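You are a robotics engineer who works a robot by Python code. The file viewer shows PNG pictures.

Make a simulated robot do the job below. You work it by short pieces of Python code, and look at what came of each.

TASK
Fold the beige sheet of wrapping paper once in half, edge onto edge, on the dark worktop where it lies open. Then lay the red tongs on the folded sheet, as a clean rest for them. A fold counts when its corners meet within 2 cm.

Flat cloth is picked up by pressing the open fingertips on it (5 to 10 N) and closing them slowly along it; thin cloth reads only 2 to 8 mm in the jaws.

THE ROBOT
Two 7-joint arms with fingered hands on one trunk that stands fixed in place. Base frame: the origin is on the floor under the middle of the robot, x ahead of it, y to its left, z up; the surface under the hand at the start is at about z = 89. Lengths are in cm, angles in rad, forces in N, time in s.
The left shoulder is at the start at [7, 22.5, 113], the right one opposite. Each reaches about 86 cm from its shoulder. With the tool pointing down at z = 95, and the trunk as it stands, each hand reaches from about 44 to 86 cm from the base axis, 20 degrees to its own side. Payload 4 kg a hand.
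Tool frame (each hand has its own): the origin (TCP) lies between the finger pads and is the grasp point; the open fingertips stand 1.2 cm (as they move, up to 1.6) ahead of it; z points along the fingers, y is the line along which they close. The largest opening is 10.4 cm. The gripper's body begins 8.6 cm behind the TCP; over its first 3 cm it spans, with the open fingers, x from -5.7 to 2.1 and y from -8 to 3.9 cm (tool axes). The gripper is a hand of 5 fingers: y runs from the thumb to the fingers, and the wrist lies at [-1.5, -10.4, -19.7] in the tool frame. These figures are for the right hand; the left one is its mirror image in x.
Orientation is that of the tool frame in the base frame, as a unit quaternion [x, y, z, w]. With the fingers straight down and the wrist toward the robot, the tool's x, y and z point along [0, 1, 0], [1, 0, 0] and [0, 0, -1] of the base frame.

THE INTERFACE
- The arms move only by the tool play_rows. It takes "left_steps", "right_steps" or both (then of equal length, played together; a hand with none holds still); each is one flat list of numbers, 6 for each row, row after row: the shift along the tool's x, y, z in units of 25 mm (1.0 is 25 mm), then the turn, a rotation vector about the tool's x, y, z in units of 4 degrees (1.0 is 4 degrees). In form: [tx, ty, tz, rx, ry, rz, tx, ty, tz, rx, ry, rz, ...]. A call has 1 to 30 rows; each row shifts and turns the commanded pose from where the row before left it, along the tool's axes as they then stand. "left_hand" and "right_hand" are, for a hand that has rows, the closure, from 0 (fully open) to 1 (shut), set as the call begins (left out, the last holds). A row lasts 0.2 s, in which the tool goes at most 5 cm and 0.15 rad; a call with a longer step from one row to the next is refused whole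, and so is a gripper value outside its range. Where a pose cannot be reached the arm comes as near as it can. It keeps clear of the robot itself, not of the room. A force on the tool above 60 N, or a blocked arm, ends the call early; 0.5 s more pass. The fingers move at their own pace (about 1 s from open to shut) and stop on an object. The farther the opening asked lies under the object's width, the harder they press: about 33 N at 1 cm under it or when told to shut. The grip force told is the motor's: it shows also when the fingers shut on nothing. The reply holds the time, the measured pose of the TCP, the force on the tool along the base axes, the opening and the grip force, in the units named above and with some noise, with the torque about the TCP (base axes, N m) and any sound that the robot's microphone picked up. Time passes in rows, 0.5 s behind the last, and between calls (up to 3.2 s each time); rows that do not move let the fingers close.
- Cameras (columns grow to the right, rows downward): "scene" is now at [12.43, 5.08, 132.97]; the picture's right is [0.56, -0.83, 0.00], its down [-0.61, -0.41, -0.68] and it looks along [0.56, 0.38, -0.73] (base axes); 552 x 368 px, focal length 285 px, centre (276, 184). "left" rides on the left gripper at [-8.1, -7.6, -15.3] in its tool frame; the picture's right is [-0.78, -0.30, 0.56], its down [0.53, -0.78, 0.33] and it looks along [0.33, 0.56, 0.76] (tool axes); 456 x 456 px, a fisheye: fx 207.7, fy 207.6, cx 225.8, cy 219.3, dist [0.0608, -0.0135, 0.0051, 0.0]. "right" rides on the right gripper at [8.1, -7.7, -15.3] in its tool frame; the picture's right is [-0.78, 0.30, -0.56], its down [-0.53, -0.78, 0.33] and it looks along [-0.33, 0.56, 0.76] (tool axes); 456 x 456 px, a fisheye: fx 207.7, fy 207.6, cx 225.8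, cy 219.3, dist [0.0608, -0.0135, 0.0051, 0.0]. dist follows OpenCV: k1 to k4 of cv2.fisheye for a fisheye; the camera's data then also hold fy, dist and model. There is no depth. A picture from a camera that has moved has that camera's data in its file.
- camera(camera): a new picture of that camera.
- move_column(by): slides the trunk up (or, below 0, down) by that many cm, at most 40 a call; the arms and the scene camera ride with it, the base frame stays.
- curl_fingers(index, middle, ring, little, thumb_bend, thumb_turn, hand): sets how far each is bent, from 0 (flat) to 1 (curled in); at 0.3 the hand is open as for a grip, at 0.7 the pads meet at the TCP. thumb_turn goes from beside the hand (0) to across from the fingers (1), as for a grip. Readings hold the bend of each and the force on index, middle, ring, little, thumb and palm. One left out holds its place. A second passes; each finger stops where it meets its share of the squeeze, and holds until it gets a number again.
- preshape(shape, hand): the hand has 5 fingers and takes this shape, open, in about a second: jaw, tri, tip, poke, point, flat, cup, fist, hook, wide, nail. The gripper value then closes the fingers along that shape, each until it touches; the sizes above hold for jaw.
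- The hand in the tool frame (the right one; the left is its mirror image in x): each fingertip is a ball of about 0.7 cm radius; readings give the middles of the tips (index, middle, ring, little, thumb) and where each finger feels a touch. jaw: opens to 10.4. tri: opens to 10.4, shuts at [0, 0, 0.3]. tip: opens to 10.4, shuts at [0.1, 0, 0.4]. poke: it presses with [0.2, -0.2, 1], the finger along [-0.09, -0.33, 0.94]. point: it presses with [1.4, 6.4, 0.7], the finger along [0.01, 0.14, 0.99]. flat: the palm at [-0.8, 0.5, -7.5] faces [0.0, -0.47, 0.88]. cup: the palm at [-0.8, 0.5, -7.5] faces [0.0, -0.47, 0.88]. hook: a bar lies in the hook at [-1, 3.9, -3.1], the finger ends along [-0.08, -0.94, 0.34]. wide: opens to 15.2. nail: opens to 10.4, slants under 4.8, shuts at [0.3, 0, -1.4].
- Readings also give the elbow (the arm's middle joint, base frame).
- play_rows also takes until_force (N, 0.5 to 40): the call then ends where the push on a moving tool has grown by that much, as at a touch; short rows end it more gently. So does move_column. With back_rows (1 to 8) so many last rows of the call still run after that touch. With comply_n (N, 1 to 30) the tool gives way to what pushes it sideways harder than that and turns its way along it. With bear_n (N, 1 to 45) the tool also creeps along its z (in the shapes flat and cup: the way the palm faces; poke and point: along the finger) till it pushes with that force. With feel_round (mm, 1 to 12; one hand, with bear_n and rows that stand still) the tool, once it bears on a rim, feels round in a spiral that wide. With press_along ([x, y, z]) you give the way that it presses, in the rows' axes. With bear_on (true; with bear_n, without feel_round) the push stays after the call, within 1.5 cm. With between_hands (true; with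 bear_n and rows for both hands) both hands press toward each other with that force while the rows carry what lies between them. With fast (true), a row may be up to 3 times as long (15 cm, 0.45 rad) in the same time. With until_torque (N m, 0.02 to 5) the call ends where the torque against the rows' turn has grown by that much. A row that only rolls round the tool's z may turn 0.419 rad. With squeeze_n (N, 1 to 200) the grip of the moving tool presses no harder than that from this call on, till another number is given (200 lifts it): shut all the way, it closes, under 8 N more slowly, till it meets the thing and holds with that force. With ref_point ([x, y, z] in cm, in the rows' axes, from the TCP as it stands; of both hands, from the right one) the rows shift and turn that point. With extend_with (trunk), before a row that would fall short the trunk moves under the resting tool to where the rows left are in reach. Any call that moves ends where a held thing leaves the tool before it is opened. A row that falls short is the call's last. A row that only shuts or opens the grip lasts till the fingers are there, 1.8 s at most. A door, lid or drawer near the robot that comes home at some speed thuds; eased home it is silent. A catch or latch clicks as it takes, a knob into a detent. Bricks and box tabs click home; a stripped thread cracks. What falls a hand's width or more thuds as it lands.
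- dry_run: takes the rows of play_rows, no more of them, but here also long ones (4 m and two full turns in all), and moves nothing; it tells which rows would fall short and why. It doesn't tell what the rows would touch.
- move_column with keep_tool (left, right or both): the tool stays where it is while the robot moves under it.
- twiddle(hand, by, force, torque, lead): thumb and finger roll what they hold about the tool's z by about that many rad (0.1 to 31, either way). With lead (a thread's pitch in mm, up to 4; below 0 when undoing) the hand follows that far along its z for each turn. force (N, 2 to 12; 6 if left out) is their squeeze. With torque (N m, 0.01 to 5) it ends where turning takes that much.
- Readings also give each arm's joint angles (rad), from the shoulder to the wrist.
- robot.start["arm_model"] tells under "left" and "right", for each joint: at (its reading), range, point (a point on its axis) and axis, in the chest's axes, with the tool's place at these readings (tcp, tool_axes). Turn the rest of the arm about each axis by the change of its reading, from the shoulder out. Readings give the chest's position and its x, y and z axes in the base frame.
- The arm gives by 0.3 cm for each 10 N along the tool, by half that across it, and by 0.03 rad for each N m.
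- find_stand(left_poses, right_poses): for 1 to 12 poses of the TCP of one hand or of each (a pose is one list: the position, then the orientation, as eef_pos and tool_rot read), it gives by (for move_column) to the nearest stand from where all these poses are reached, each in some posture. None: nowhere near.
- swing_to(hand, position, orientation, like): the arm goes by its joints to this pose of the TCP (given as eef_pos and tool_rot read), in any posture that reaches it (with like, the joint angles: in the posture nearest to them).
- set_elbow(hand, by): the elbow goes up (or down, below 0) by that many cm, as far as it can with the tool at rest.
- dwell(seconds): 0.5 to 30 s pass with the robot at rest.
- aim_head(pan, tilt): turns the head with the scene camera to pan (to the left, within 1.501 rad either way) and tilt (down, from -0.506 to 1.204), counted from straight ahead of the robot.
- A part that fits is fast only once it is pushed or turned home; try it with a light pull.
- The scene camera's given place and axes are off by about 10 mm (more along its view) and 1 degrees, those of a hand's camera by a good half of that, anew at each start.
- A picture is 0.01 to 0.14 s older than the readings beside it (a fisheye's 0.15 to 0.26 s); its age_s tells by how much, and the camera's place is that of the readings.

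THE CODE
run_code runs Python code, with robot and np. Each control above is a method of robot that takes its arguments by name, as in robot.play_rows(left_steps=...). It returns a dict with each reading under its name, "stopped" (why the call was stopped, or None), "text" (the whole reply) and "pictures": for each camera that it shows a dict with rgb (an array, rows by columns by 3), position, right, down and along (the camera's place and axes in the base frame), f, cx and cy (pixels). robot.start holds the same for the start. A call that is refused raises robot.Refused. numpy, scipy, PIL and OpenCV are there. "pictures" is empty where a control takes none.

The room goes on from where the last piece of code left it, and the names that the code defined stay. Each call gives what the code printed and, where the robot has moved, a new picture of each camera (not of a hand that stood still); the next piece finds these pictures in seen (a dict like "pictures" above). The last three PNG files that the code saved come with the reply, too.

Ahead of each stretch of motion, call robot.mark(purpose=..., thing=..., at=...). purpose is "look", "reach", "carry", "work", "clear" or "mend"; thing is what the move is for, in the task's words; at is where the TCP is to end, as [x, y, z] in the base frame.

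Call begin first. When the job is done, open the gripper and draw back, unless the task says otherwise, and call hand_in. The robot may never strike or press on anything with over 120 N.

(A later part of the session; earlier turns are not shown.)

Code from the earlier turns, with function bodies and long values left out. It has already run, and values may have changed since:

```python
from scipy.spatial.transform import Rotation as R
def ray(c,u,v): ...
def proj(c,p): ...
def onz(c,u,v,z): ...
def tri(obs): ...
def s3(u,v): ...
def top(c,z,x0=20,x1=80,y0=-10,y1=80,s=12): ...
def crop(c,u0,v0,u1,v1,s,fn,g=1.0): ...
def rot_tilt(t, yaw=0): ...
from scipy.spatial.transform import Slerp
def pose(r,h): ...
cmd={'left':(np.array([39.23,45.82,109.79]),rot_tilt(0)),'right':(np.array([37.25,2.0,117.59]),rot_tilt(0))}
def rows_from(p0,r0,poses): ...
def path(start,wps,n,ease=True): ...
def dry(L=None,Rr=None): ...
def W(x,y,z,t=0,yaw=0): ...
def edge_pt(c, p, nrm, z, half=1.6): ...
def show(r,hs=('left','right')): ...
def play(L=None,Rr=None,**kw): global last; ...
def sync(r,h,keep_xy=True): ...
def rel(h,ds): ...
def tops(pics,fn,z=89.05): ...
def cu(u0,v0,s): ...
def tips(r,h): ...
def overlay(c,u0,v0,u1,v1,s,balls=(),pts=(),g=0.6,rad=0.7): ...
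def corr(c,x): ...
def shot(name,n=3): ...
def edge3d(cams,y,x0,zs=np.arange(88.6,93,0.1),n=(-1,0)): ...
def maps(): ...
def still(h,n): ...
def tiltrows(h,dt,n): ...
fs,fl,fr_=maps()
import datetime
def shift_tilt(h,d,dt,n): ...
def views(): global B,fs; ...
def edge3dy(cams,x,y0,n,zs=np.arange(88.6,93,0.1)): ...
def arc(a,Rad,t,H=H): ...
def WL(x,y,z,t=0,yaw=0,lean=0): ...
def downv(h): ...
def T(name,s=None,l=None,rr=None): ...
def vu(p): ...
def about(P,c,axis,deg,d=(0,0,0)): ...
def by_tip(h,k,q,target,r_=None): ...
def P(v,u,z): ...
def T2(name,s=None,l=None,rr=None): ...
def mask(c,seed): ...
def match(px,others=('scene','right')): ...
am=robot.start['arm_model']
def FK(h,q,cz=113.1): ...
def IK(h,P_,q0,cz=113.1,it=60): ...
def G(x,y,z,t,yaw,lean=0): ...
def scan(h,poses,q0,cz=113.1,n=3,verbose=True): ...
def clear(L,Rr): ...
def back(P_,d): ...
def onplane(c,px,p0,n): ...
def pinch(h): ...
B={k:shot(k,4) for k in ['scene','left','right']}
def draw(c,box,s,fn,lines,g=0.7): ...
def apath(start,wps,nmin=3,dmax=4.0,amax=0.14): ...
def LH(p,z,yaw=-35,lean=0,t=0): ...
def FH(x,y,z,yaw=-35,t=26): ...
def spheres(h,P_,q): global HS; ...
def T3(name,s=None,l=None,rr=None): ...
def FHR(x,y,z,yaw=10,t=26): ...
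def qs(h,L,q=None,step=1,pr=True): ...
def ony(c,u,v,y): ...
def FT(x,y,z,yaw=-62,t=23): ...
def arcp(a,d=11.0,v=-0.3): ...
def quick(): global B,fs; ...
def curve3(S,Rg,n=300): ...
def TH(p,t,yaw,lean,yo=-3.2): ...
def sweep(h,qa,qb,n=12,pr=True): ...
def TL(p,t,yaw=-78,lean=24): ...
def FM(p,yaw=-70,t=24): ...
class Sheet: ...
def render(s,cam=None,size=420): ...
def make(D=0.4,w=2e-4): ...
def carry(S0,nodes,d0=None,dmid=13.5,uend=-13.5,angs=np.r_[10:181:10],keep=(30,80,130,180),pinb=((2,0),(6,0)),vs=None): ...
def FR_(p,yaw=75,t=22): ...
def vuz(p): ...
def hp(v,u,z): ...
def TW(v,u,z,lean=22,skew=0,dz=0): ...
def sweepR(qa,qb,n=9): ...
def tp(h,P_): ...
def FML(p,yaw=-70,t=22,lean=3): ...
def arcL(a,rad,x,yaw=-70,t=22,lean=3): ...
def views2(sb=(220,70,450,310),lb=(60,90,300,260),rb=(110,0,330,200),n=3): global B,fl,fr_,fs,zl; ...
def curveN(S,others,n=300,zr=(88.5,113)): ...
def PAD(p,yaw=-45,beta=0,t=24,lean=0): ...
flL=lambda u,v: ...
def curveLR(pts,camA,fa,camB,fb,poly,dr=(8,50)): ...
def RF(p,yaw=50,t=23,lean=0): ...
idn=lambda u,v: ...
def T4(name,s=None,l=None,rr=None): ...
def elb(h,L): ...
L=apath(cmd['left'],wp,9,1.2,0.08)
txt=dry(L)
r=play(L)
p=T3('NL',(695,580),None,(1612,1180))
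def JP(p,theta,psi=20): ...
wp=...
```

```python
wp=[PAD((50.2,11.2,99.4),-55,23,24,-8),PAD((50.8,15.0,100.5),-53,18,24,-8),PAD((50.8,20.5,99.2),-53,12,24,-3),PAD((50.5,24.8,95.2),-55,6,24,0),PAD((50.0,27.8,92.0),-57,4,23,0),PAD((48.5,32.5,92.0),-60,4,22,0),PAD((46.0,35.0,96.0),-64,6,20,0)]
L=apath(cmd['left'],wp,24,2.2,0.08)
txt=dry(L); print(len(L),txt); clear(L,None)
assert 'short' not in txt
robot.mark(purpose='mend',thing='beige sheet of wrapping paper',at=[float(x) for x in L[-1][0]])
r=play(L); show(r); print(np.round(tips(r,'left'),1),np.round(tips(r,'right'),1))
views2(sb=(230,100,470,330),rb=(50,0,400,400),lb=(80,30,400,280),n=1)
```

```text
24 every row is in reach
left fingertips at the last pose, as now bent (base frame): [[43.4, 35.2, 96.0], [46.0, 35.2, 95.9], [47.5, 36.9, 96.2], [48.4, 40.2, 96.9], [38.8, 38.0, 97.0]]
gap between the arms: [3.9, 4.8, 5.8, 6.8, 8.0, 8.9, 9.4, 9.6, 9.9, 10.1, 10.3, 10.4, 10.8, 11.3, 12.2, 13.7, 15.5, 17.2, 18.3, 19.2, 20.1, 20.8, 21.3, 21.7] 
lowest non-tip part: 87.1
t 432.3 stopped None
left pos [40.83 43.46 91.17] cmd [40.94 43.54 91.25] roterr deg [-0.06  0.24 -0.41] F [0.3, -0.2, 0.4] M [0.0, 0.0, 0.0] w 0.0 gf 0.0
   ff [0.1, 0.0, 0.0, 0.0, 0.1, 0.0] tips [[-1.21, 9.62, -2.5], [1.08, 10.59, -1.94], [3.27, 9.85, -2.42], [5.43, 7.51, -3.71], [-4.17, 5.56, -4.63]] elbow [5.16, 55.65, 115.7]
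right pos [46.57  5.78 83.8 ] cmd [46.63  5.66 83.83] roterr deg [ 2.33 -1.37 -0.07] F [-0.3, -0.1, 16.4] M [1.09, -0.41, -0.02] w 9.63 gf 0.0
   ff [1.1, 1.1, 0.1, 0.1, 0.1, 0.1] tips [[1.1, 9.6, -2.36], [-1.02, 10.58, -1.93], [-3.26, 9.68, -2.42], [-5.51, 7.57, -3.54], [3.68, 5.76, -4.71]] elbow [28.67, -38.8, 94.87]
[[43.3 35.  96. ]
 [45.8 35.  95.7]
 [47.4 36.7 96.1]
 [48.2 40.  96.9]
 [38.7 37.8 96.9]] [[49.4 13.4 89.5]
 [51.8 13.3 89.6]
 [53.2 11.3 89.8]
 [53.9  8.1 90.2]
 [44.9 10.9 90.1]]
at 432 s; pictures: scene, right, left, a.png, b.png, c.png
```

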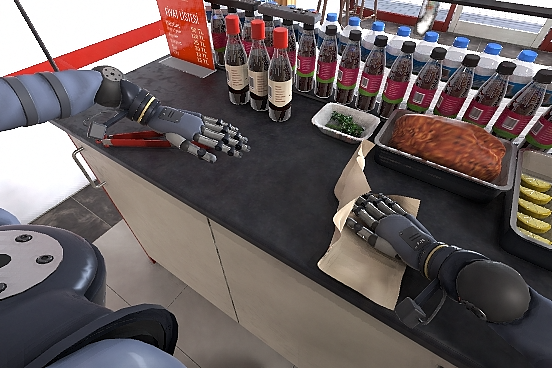

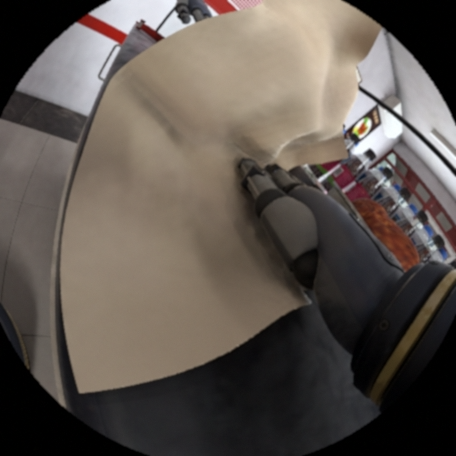

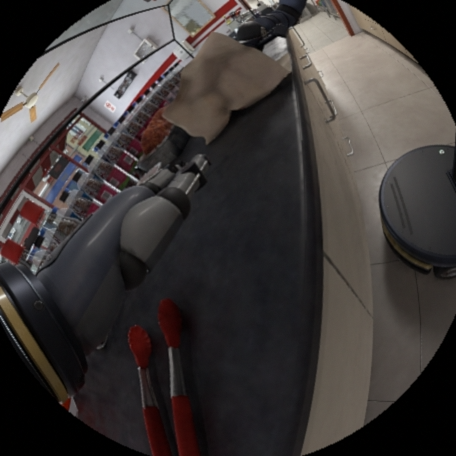

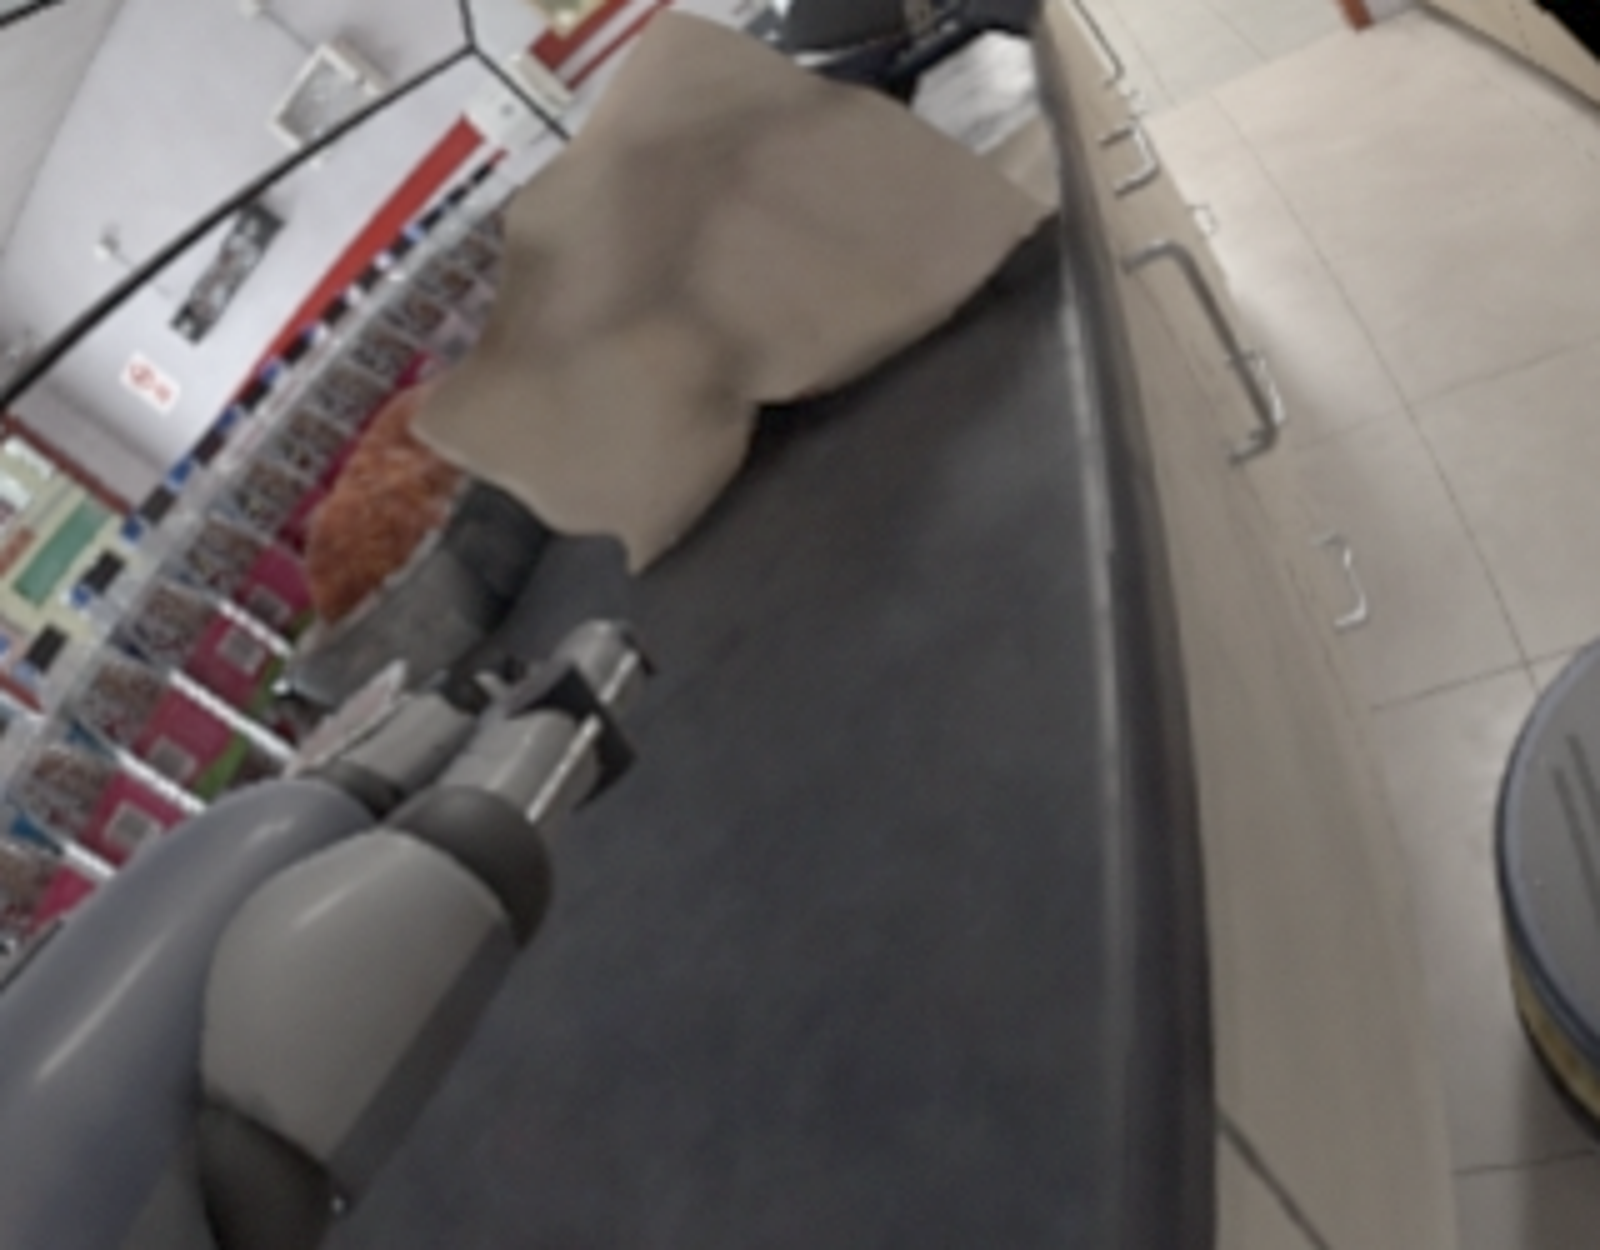

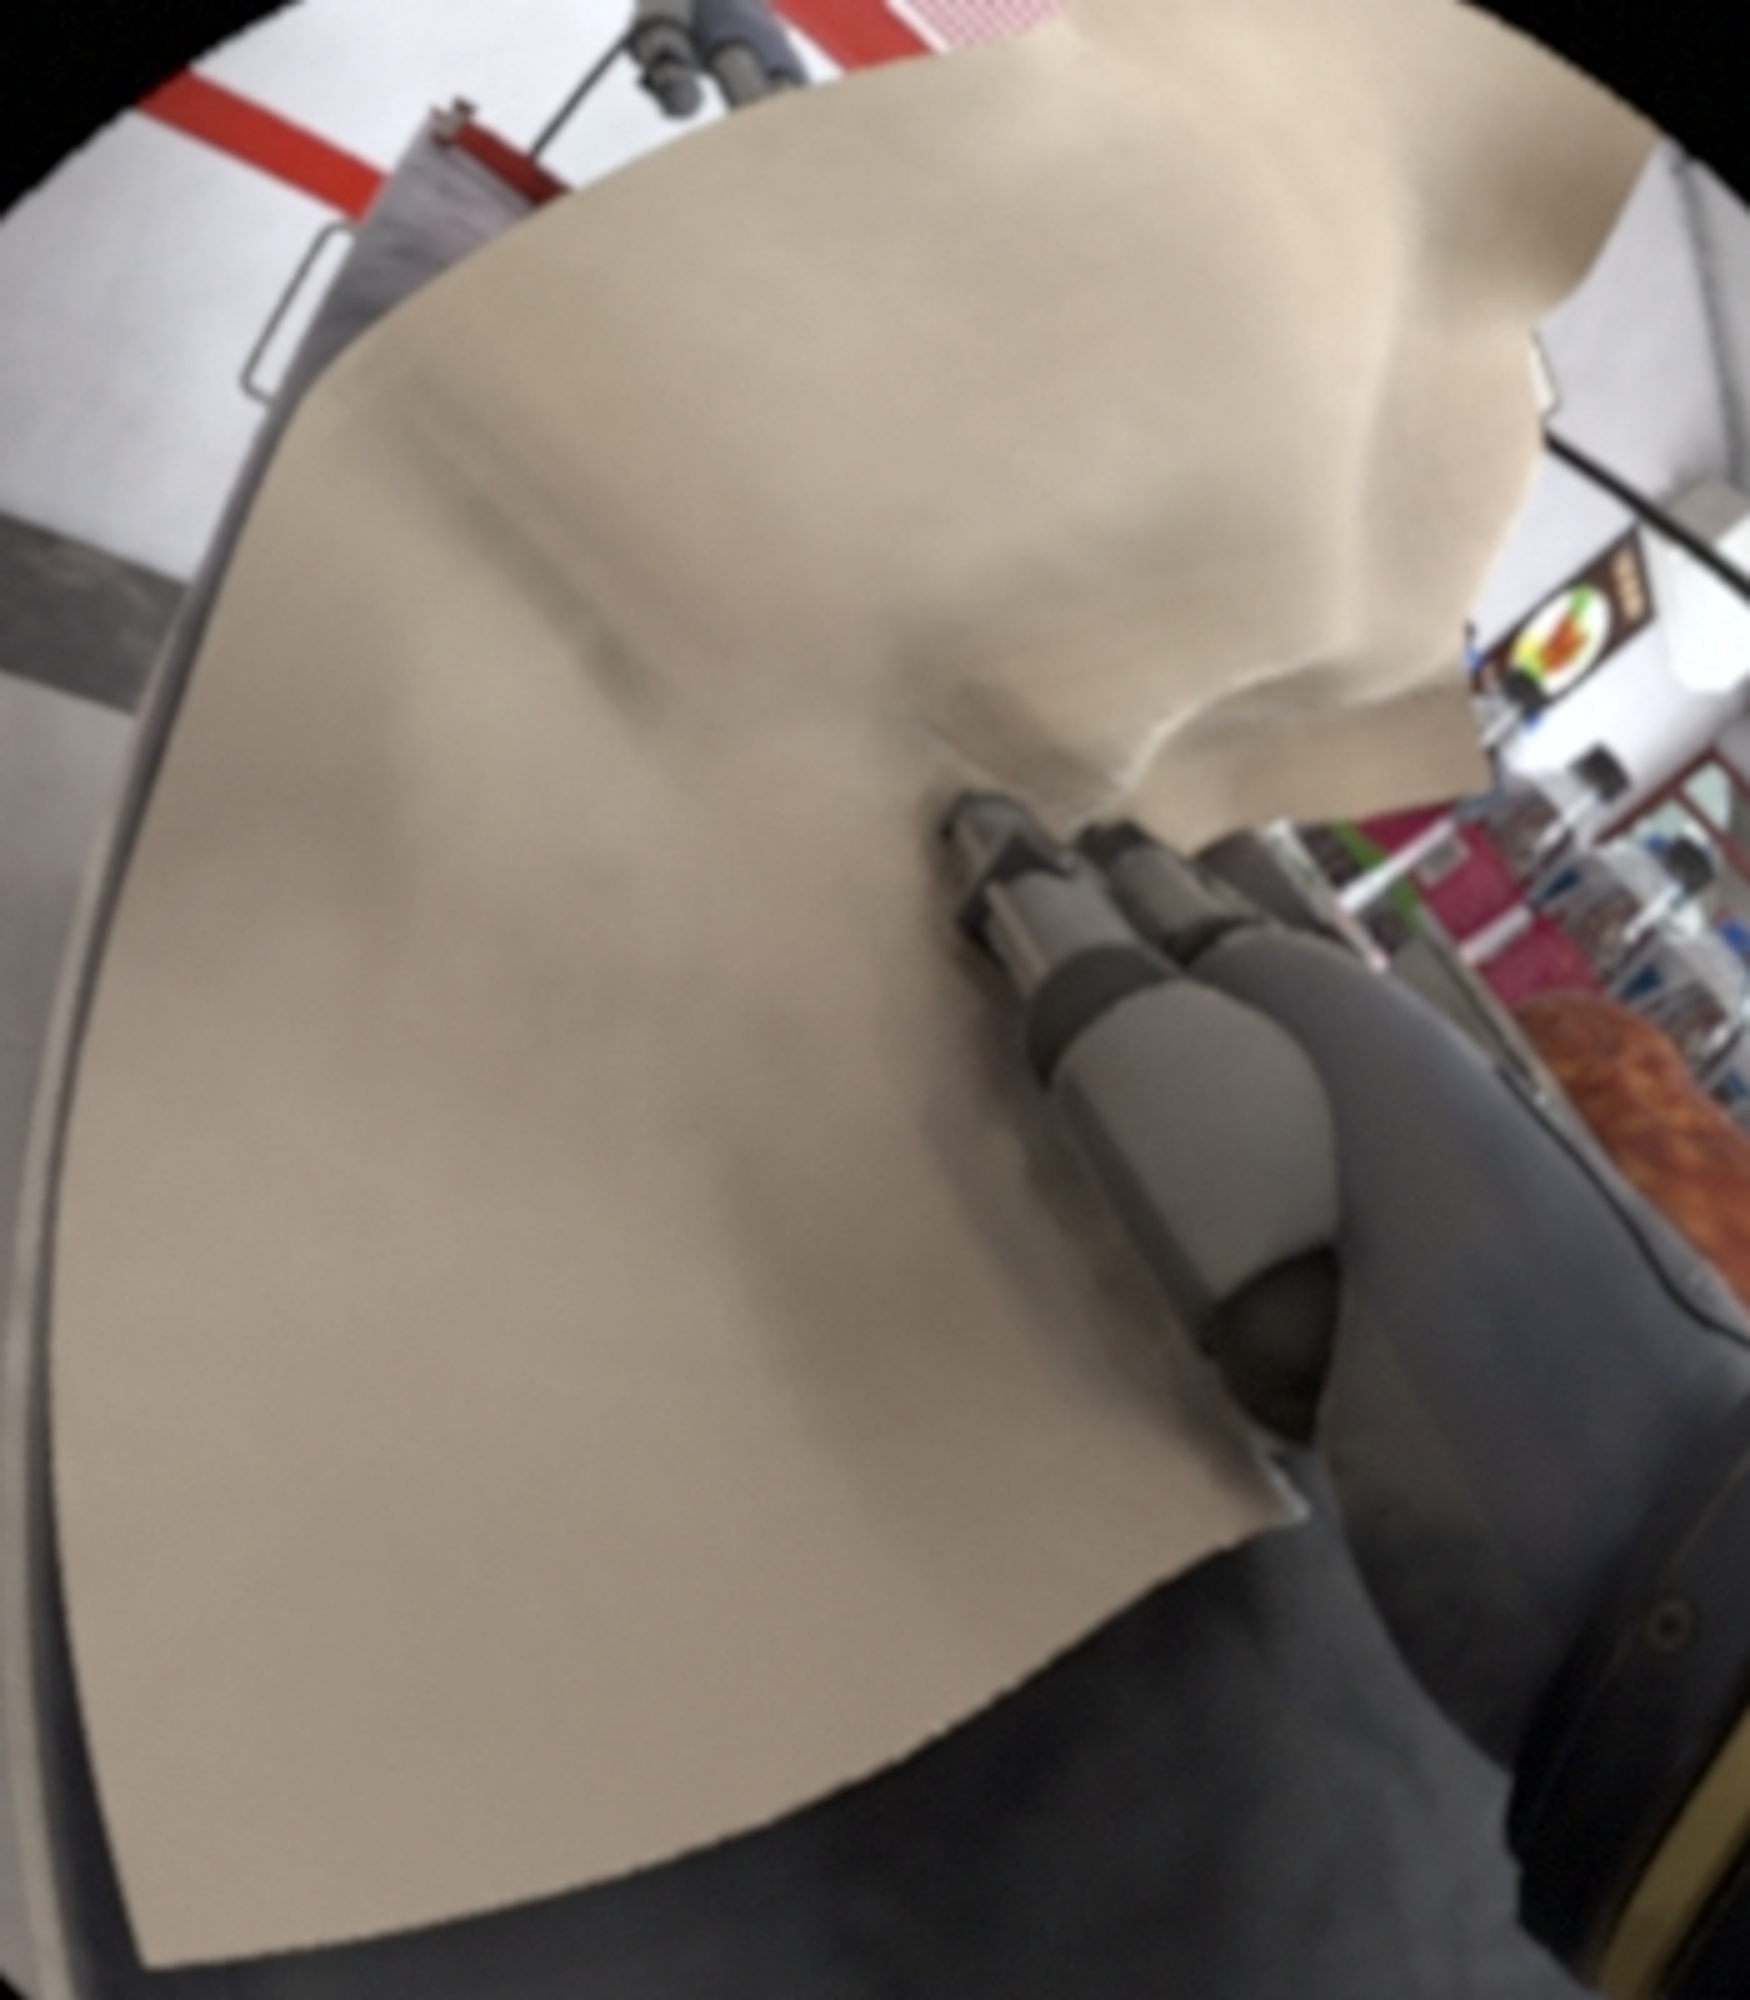

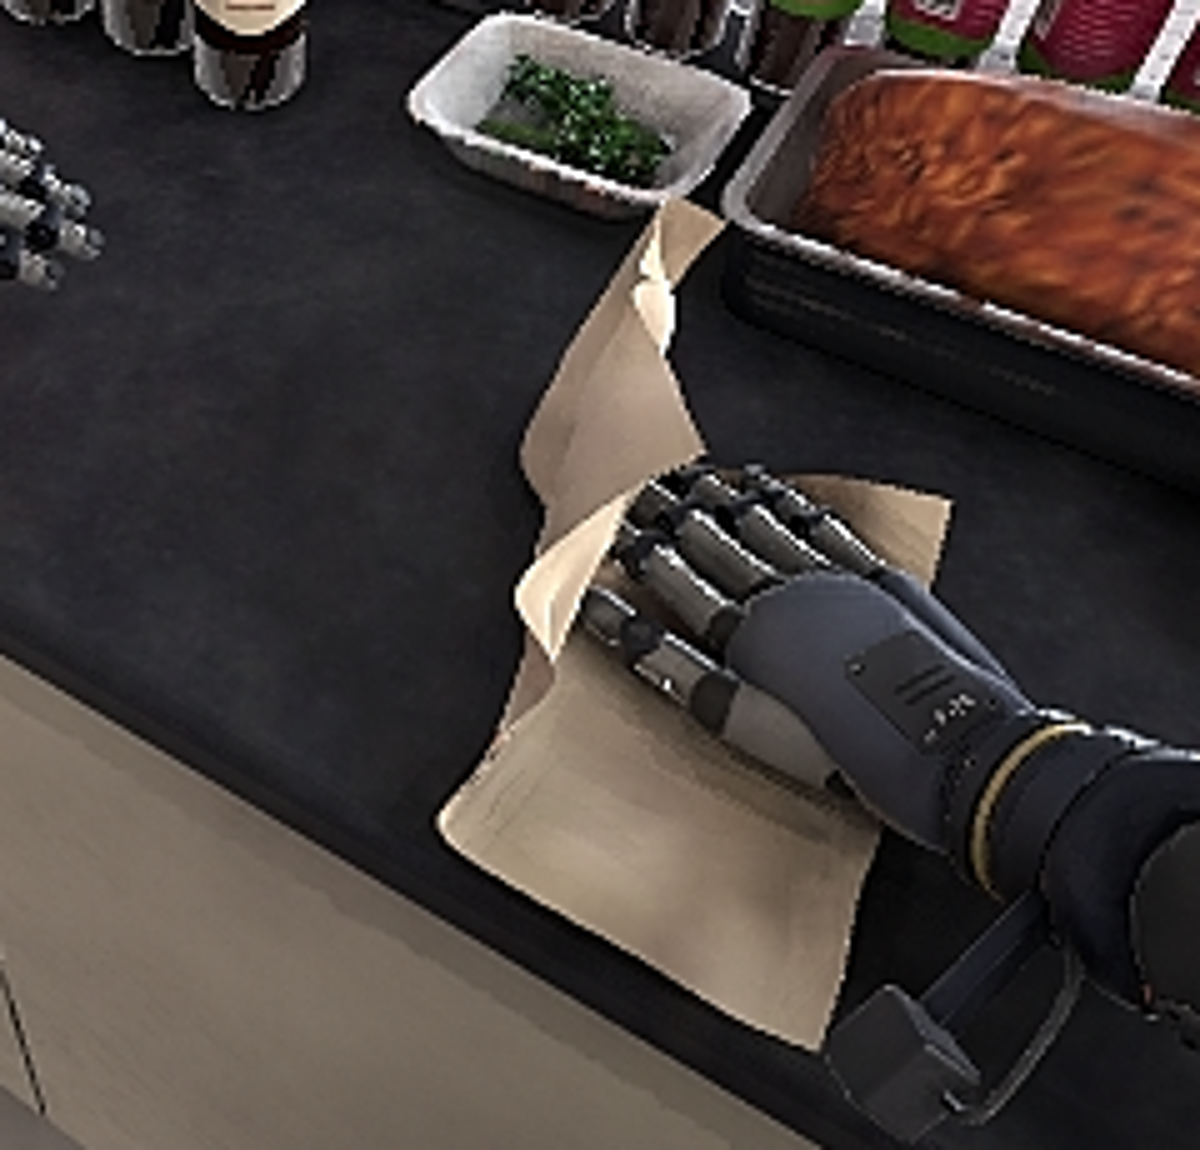

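```python
views2(sb=(290,120,440,320),rb=(170,0,400,230),lb=(140,10,320,170),n=3)
crop(B['scene'],305,130,395,270,9,'c.png',1.1); fs=cu(305,130,9)
crop(B['left'],150,20,310,160,8,'a.png',0.7); fl=cu(150,20,8); zl=fl
```

```text
at 432 s; pictures: b.png, c.png, a.png
```

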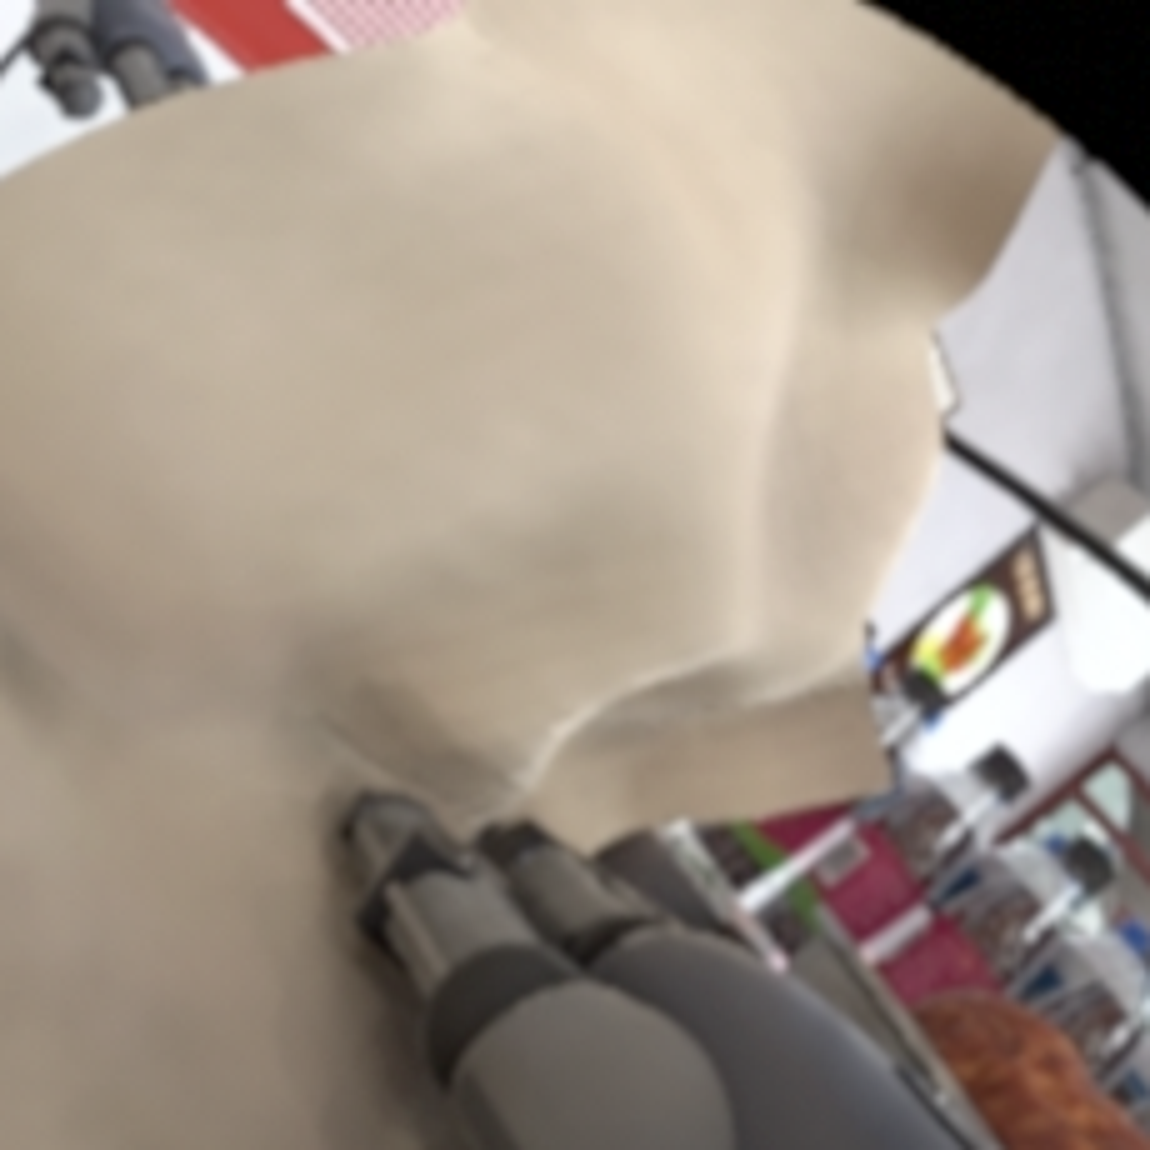

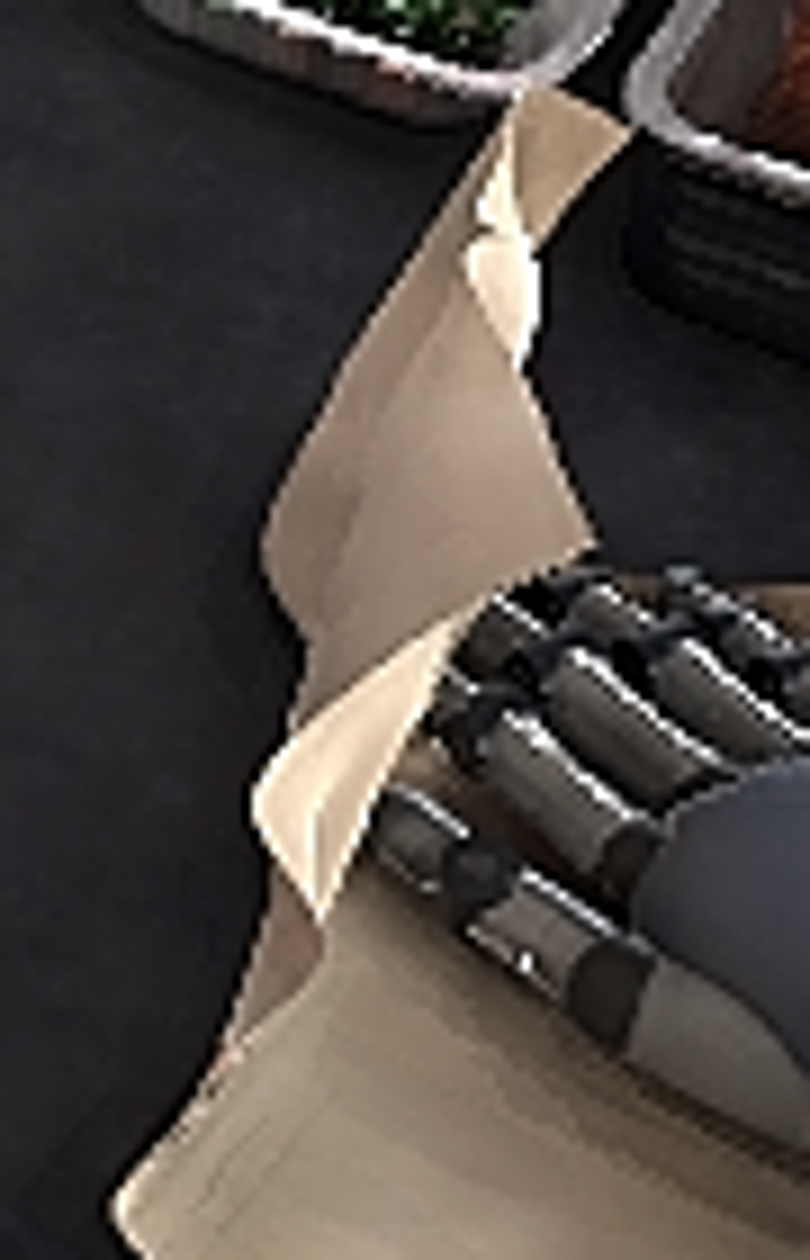

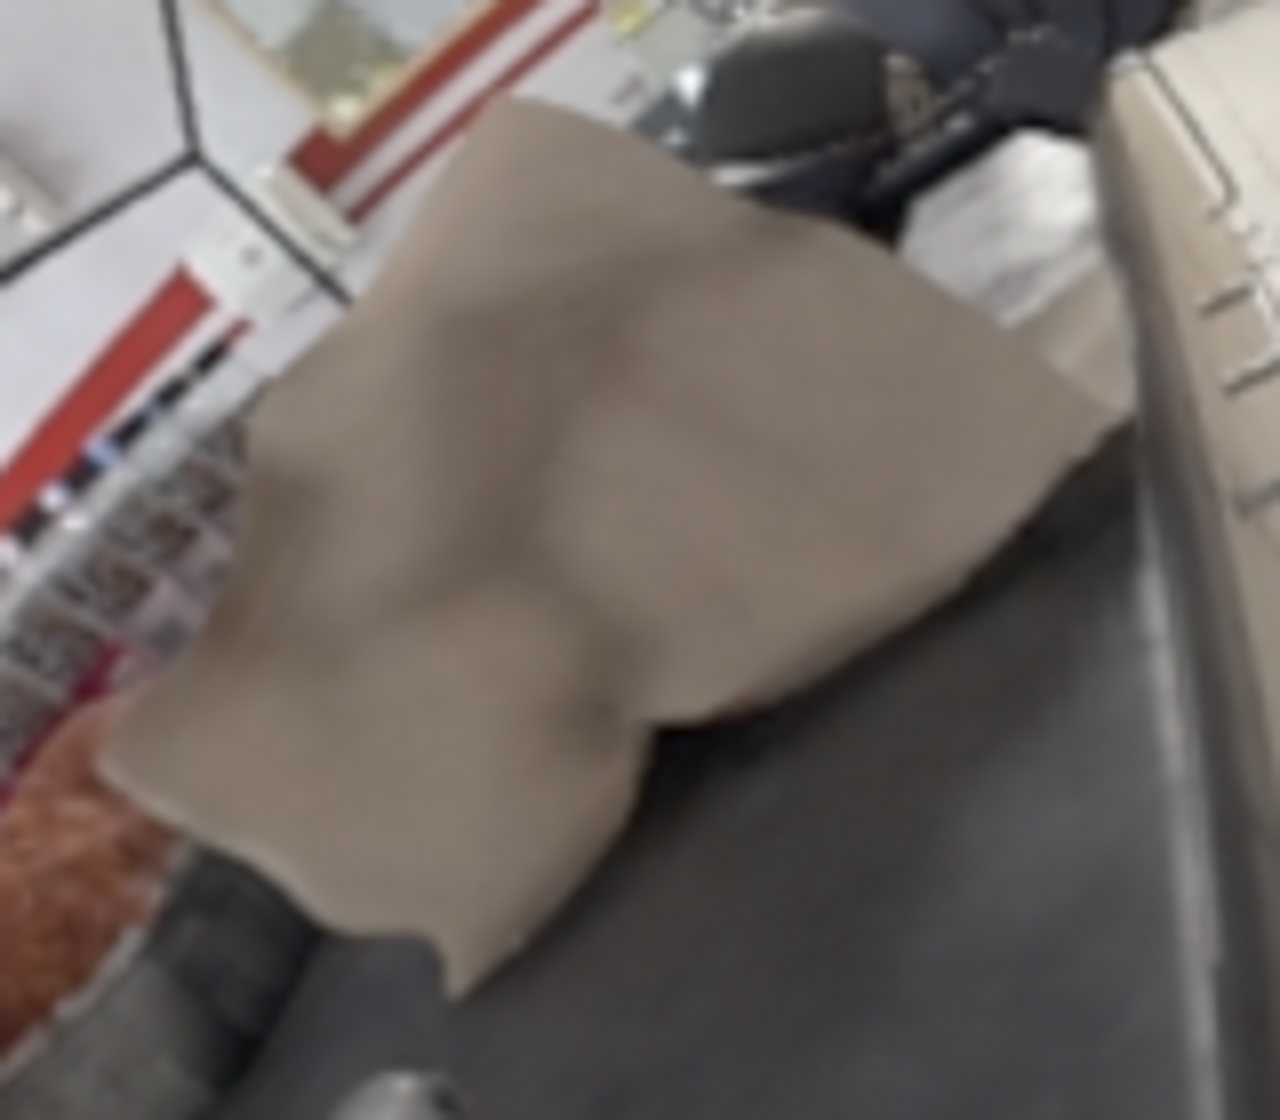

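```python
NLp=T3('NL',(597,545),(500,95),None)
FLp=T3('FL',(635,130),(97,765),(893,790))
lpoly=[(500,95),(430,180),(355,305),(255,405),(245,520),(205,640),(110,730),(97,765)]
rpoly=[(1060,140),(990,275),(935,320),(945,440),(900,545),(865,630),(870,710),(893,790)]
le=curveN([(560,460),(520,370),(470,260),(500,232),(485,205),(510,130),(530,88),(585,105)],[(B['left'],fl,lpoly),(B['right'],fr_,rpoly)])
print('near')
near=curveN([(480,605),(370,670),(258,790),(322,935),(230,1050),(115,1205)],[(B['left'],fl,[(500,95),(600,120),(740,195),(840,225),(1000,330),(1130,410)])])
print('far')
curveLR([(893,790),(780,810),(660,830),(600,850)],B['right'],fr_,B['left'],fl,[(97,765),(190,835),(260,870),(330,930),(420,935),(445,970),(455,1000),(550,920),(640,790)])
for s in [(455,1000),(550,920),(640,790),(660,728),(750,705),(960,585),(1130,415)]: print(s,np.round(onz(B['left'],*fl(*s),89.4),1))
print('NR',T4('NR',(230+822/5,100+1048/5),None,(50+143/5,1968/5)),'FR',onz(B['scene'],230+952/5,100+500/5,89.3))
```

```text
NL [ 40.6   8.6 104.4] err 0.1
FL [59.  13.1 98.7] err 2.8
(560, 460) [ 42.5   9.8 103.9] [0.2 0.3]
(520, 370) [ 44.9  11.2 103.2] [0.6 0.4]
(470, 260) [ 47.   13.  103.2] [2.  1.4]
(500, 232) [ 48.3  13.  103. ] [0.8 0.1]
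(485, 205) [ 48.5  13.4 103.3] [3.5 0.1]
(510, 130) [ 55.   14.8 100. ] [1.1 0.9]
(530, 88) [56.8 15.  99.8] [0.4 0.1]
(585, 105) [57.9 14.  99.1] [2.  0.6]
near
(480, 605) [ 39.5   9.8 103.3] [0.1]
(370, 670) [ 38.4  10.9 102. ] [0.1]
(258, 790) [37.2 11.9 99.5] [0.1]
(322, 935) [36.4 10.  97.7] [0.]
(230, 1050) [35.2 10.7 95. ] [0.1]
(115, 1205) [33.4 11.6 91.4] [0.1]
far
(893, 790) [59.2 13.2 98.5] 0.1 scene px [427. 456.]
(780, 810) [57.9 14.2 95.8] 0.1 scene px [375. 519.]
(660, 830) [56.6 15.2 92.9] 0.1 scene px [324. 580.]
(600, 850) [55.6 15.3 91.4] 0.1 scene px [305. 617.]
(455, 1000) [53.3 17.7 89.4]
(550, 920) [50.4 16.6 89.4]
(640, 790) [48.5 12.3 89.4]
(660, 728) [48.6  8.9 89.4]
(750, 705) [45.1 11.2 89.4]
(960, 585) [38.8 11.4 89.4]
(1130, 415) [34.   6.4 89.4]
NR [33.  -1.  91.8] err 5.1
NR [32.96 -0.98 91.78] FR [58.45  1.01 89.3 ]
at 432 s; pictures: none, as the robot has not moved
```

```python
e_=np.array([0.28,-0.05,0.96]); e_/=np.linalg.norm(e_); v_=np.array([0.91,0.31,-0.27]); v_-=e_*(v_@e_); v_/=np.linalg.norm(v_)
n_=np.cross(v_,e_); print(n_)
ps=np.radians(20); z_=-e_*np.cos(ps)+v_*np.sin(ps); y_=n_; x_=np.cross(y_,z_)
Qp=R.from_matrix(np.c_[x_,y_,z_]); print(np.round(Qp.as_matrix().T,2))
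Gp=(np.array([49.6,12.6,99.0]),Qp); Pre=(Gp[0]-9.5*z_+[0,0.8,0],Qp)
mid=(np.array([44.5,32,102.5]),Slerp([0,1],R.concatenate([cmd['left'][1],Qp]))(0.4))
L=apath(cmd['left'],[mid,Pre],10,4.0,0.1)
txt=dry(L+[Gp]); print(len(L),txt); qs('left',L+[Gp],step=4)
print(np.round([tp('left',P_)[1] for P_ in L],1))
assert 'short' not in txt
robot.mark(purpose='reach',thing='beige sheet of wrapping paper',at=[float(x) for x in Gp[0]])
r=play(L); r=robot.preshape(shape='jaw',hand='left'); show(r)
views2(sb=(290,60,450,320),rb=(170,0,400,230),lb=(100,100,380,380),n=1)
```

```text
[ 0.28 -0.95 -0.13]
[[ 0.96  0.27  0.09]
 [ 0.28 -0.95 -0.13]
 [ 0.05  0.15 -0.99]]
12 every row is in reach
left fingertips at the last pose, as now bent (base frame): [[50.8, 2.8, 100.1], [53.3, 2.6, 99.6], [55.1, 3.8, 100.4], [56.6, 6.4, 102.1], [46.8, 5.5, 102.5]]
   [ 1.11  1.7  -1.31  1.74  2.49 -1.04 -1.45] 0.0 0.37
   [ 1.25  1.51 -1.04  1.92  2.12 -1.19 -0.84] 0.0 0.59
   [ 1.5   1.   -1.04  1.91  1.81 -1.43 -0.33] 0.0 0.57
   [ 1.42  0.81 -1.19  1.9   1.59 -1.34 -0.25] 0.0 0.62
   [ 1.42  0.81 -1.19  1.9   1.59 -1.34 -0.25] 0.0 0.62
[[ 46.3  34.   97.2]
 [ 46.8  32.2  99. ]
 [ 47.4  29.9 101.2]
 [ 48.1  27.2 103.3]
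 [ 48.9  24.  105.1]
 [ 49.7  20.5 106.3]
 [ 50.4  16.8 107.4]
 [ 51.1  13.1 108.3]
 [ 51.8   9.6 108.8]
 [ 52.3   6.4 109.1]
 [ 52.8   3.7 109.1]
 [ 53.1   1.9 109. ]]
t 436.2 stopped None
left pos [ 48.93  12.04 108.54] cmd [ 49.12  11.95 108.38] roterr deg [-0.14  0.15 -0.61] F [-0.6, 0.4, -1.0] M [0.0, 0.02, -0.01] w 9.84 gf 0.0
   ff [0.1, 0.0, 0.0, 0.0, 0.1, 0.0] tips [[-0.62, 5.88, 0.3], [1.07, 6.4, 0.41], [2.85, 6.29, -0.11], [4.35, 6.01, -2.12], [-0.96, -5.23, 0.34]] elbow [32.24, 44.02, 117.13]
right pos [46.59  5.73 83.77] cmd [46.63  5.66 83.83] roterr deg [ 2.48 -1.27 -0.15] F [1.3, 1.3, 15.9] M [1.08, -0.32, 0.03] w 0.01 gf 0.1
   ff [1.3, 0.8, 0.0, 0.0, 0.0, 0.1] tips [[1.17, 9.56, -2.48], [-1.13, 10.57, -1.92], [-3.26, 9.8, -2.43], [-5.51, 7.57, -3.54], [3.67, 5.8, -4.68]] elbow [29.08, -38.57, 94.71]
at 437 s; pictures: scene, right, left, a.png, b.png, c.png
```

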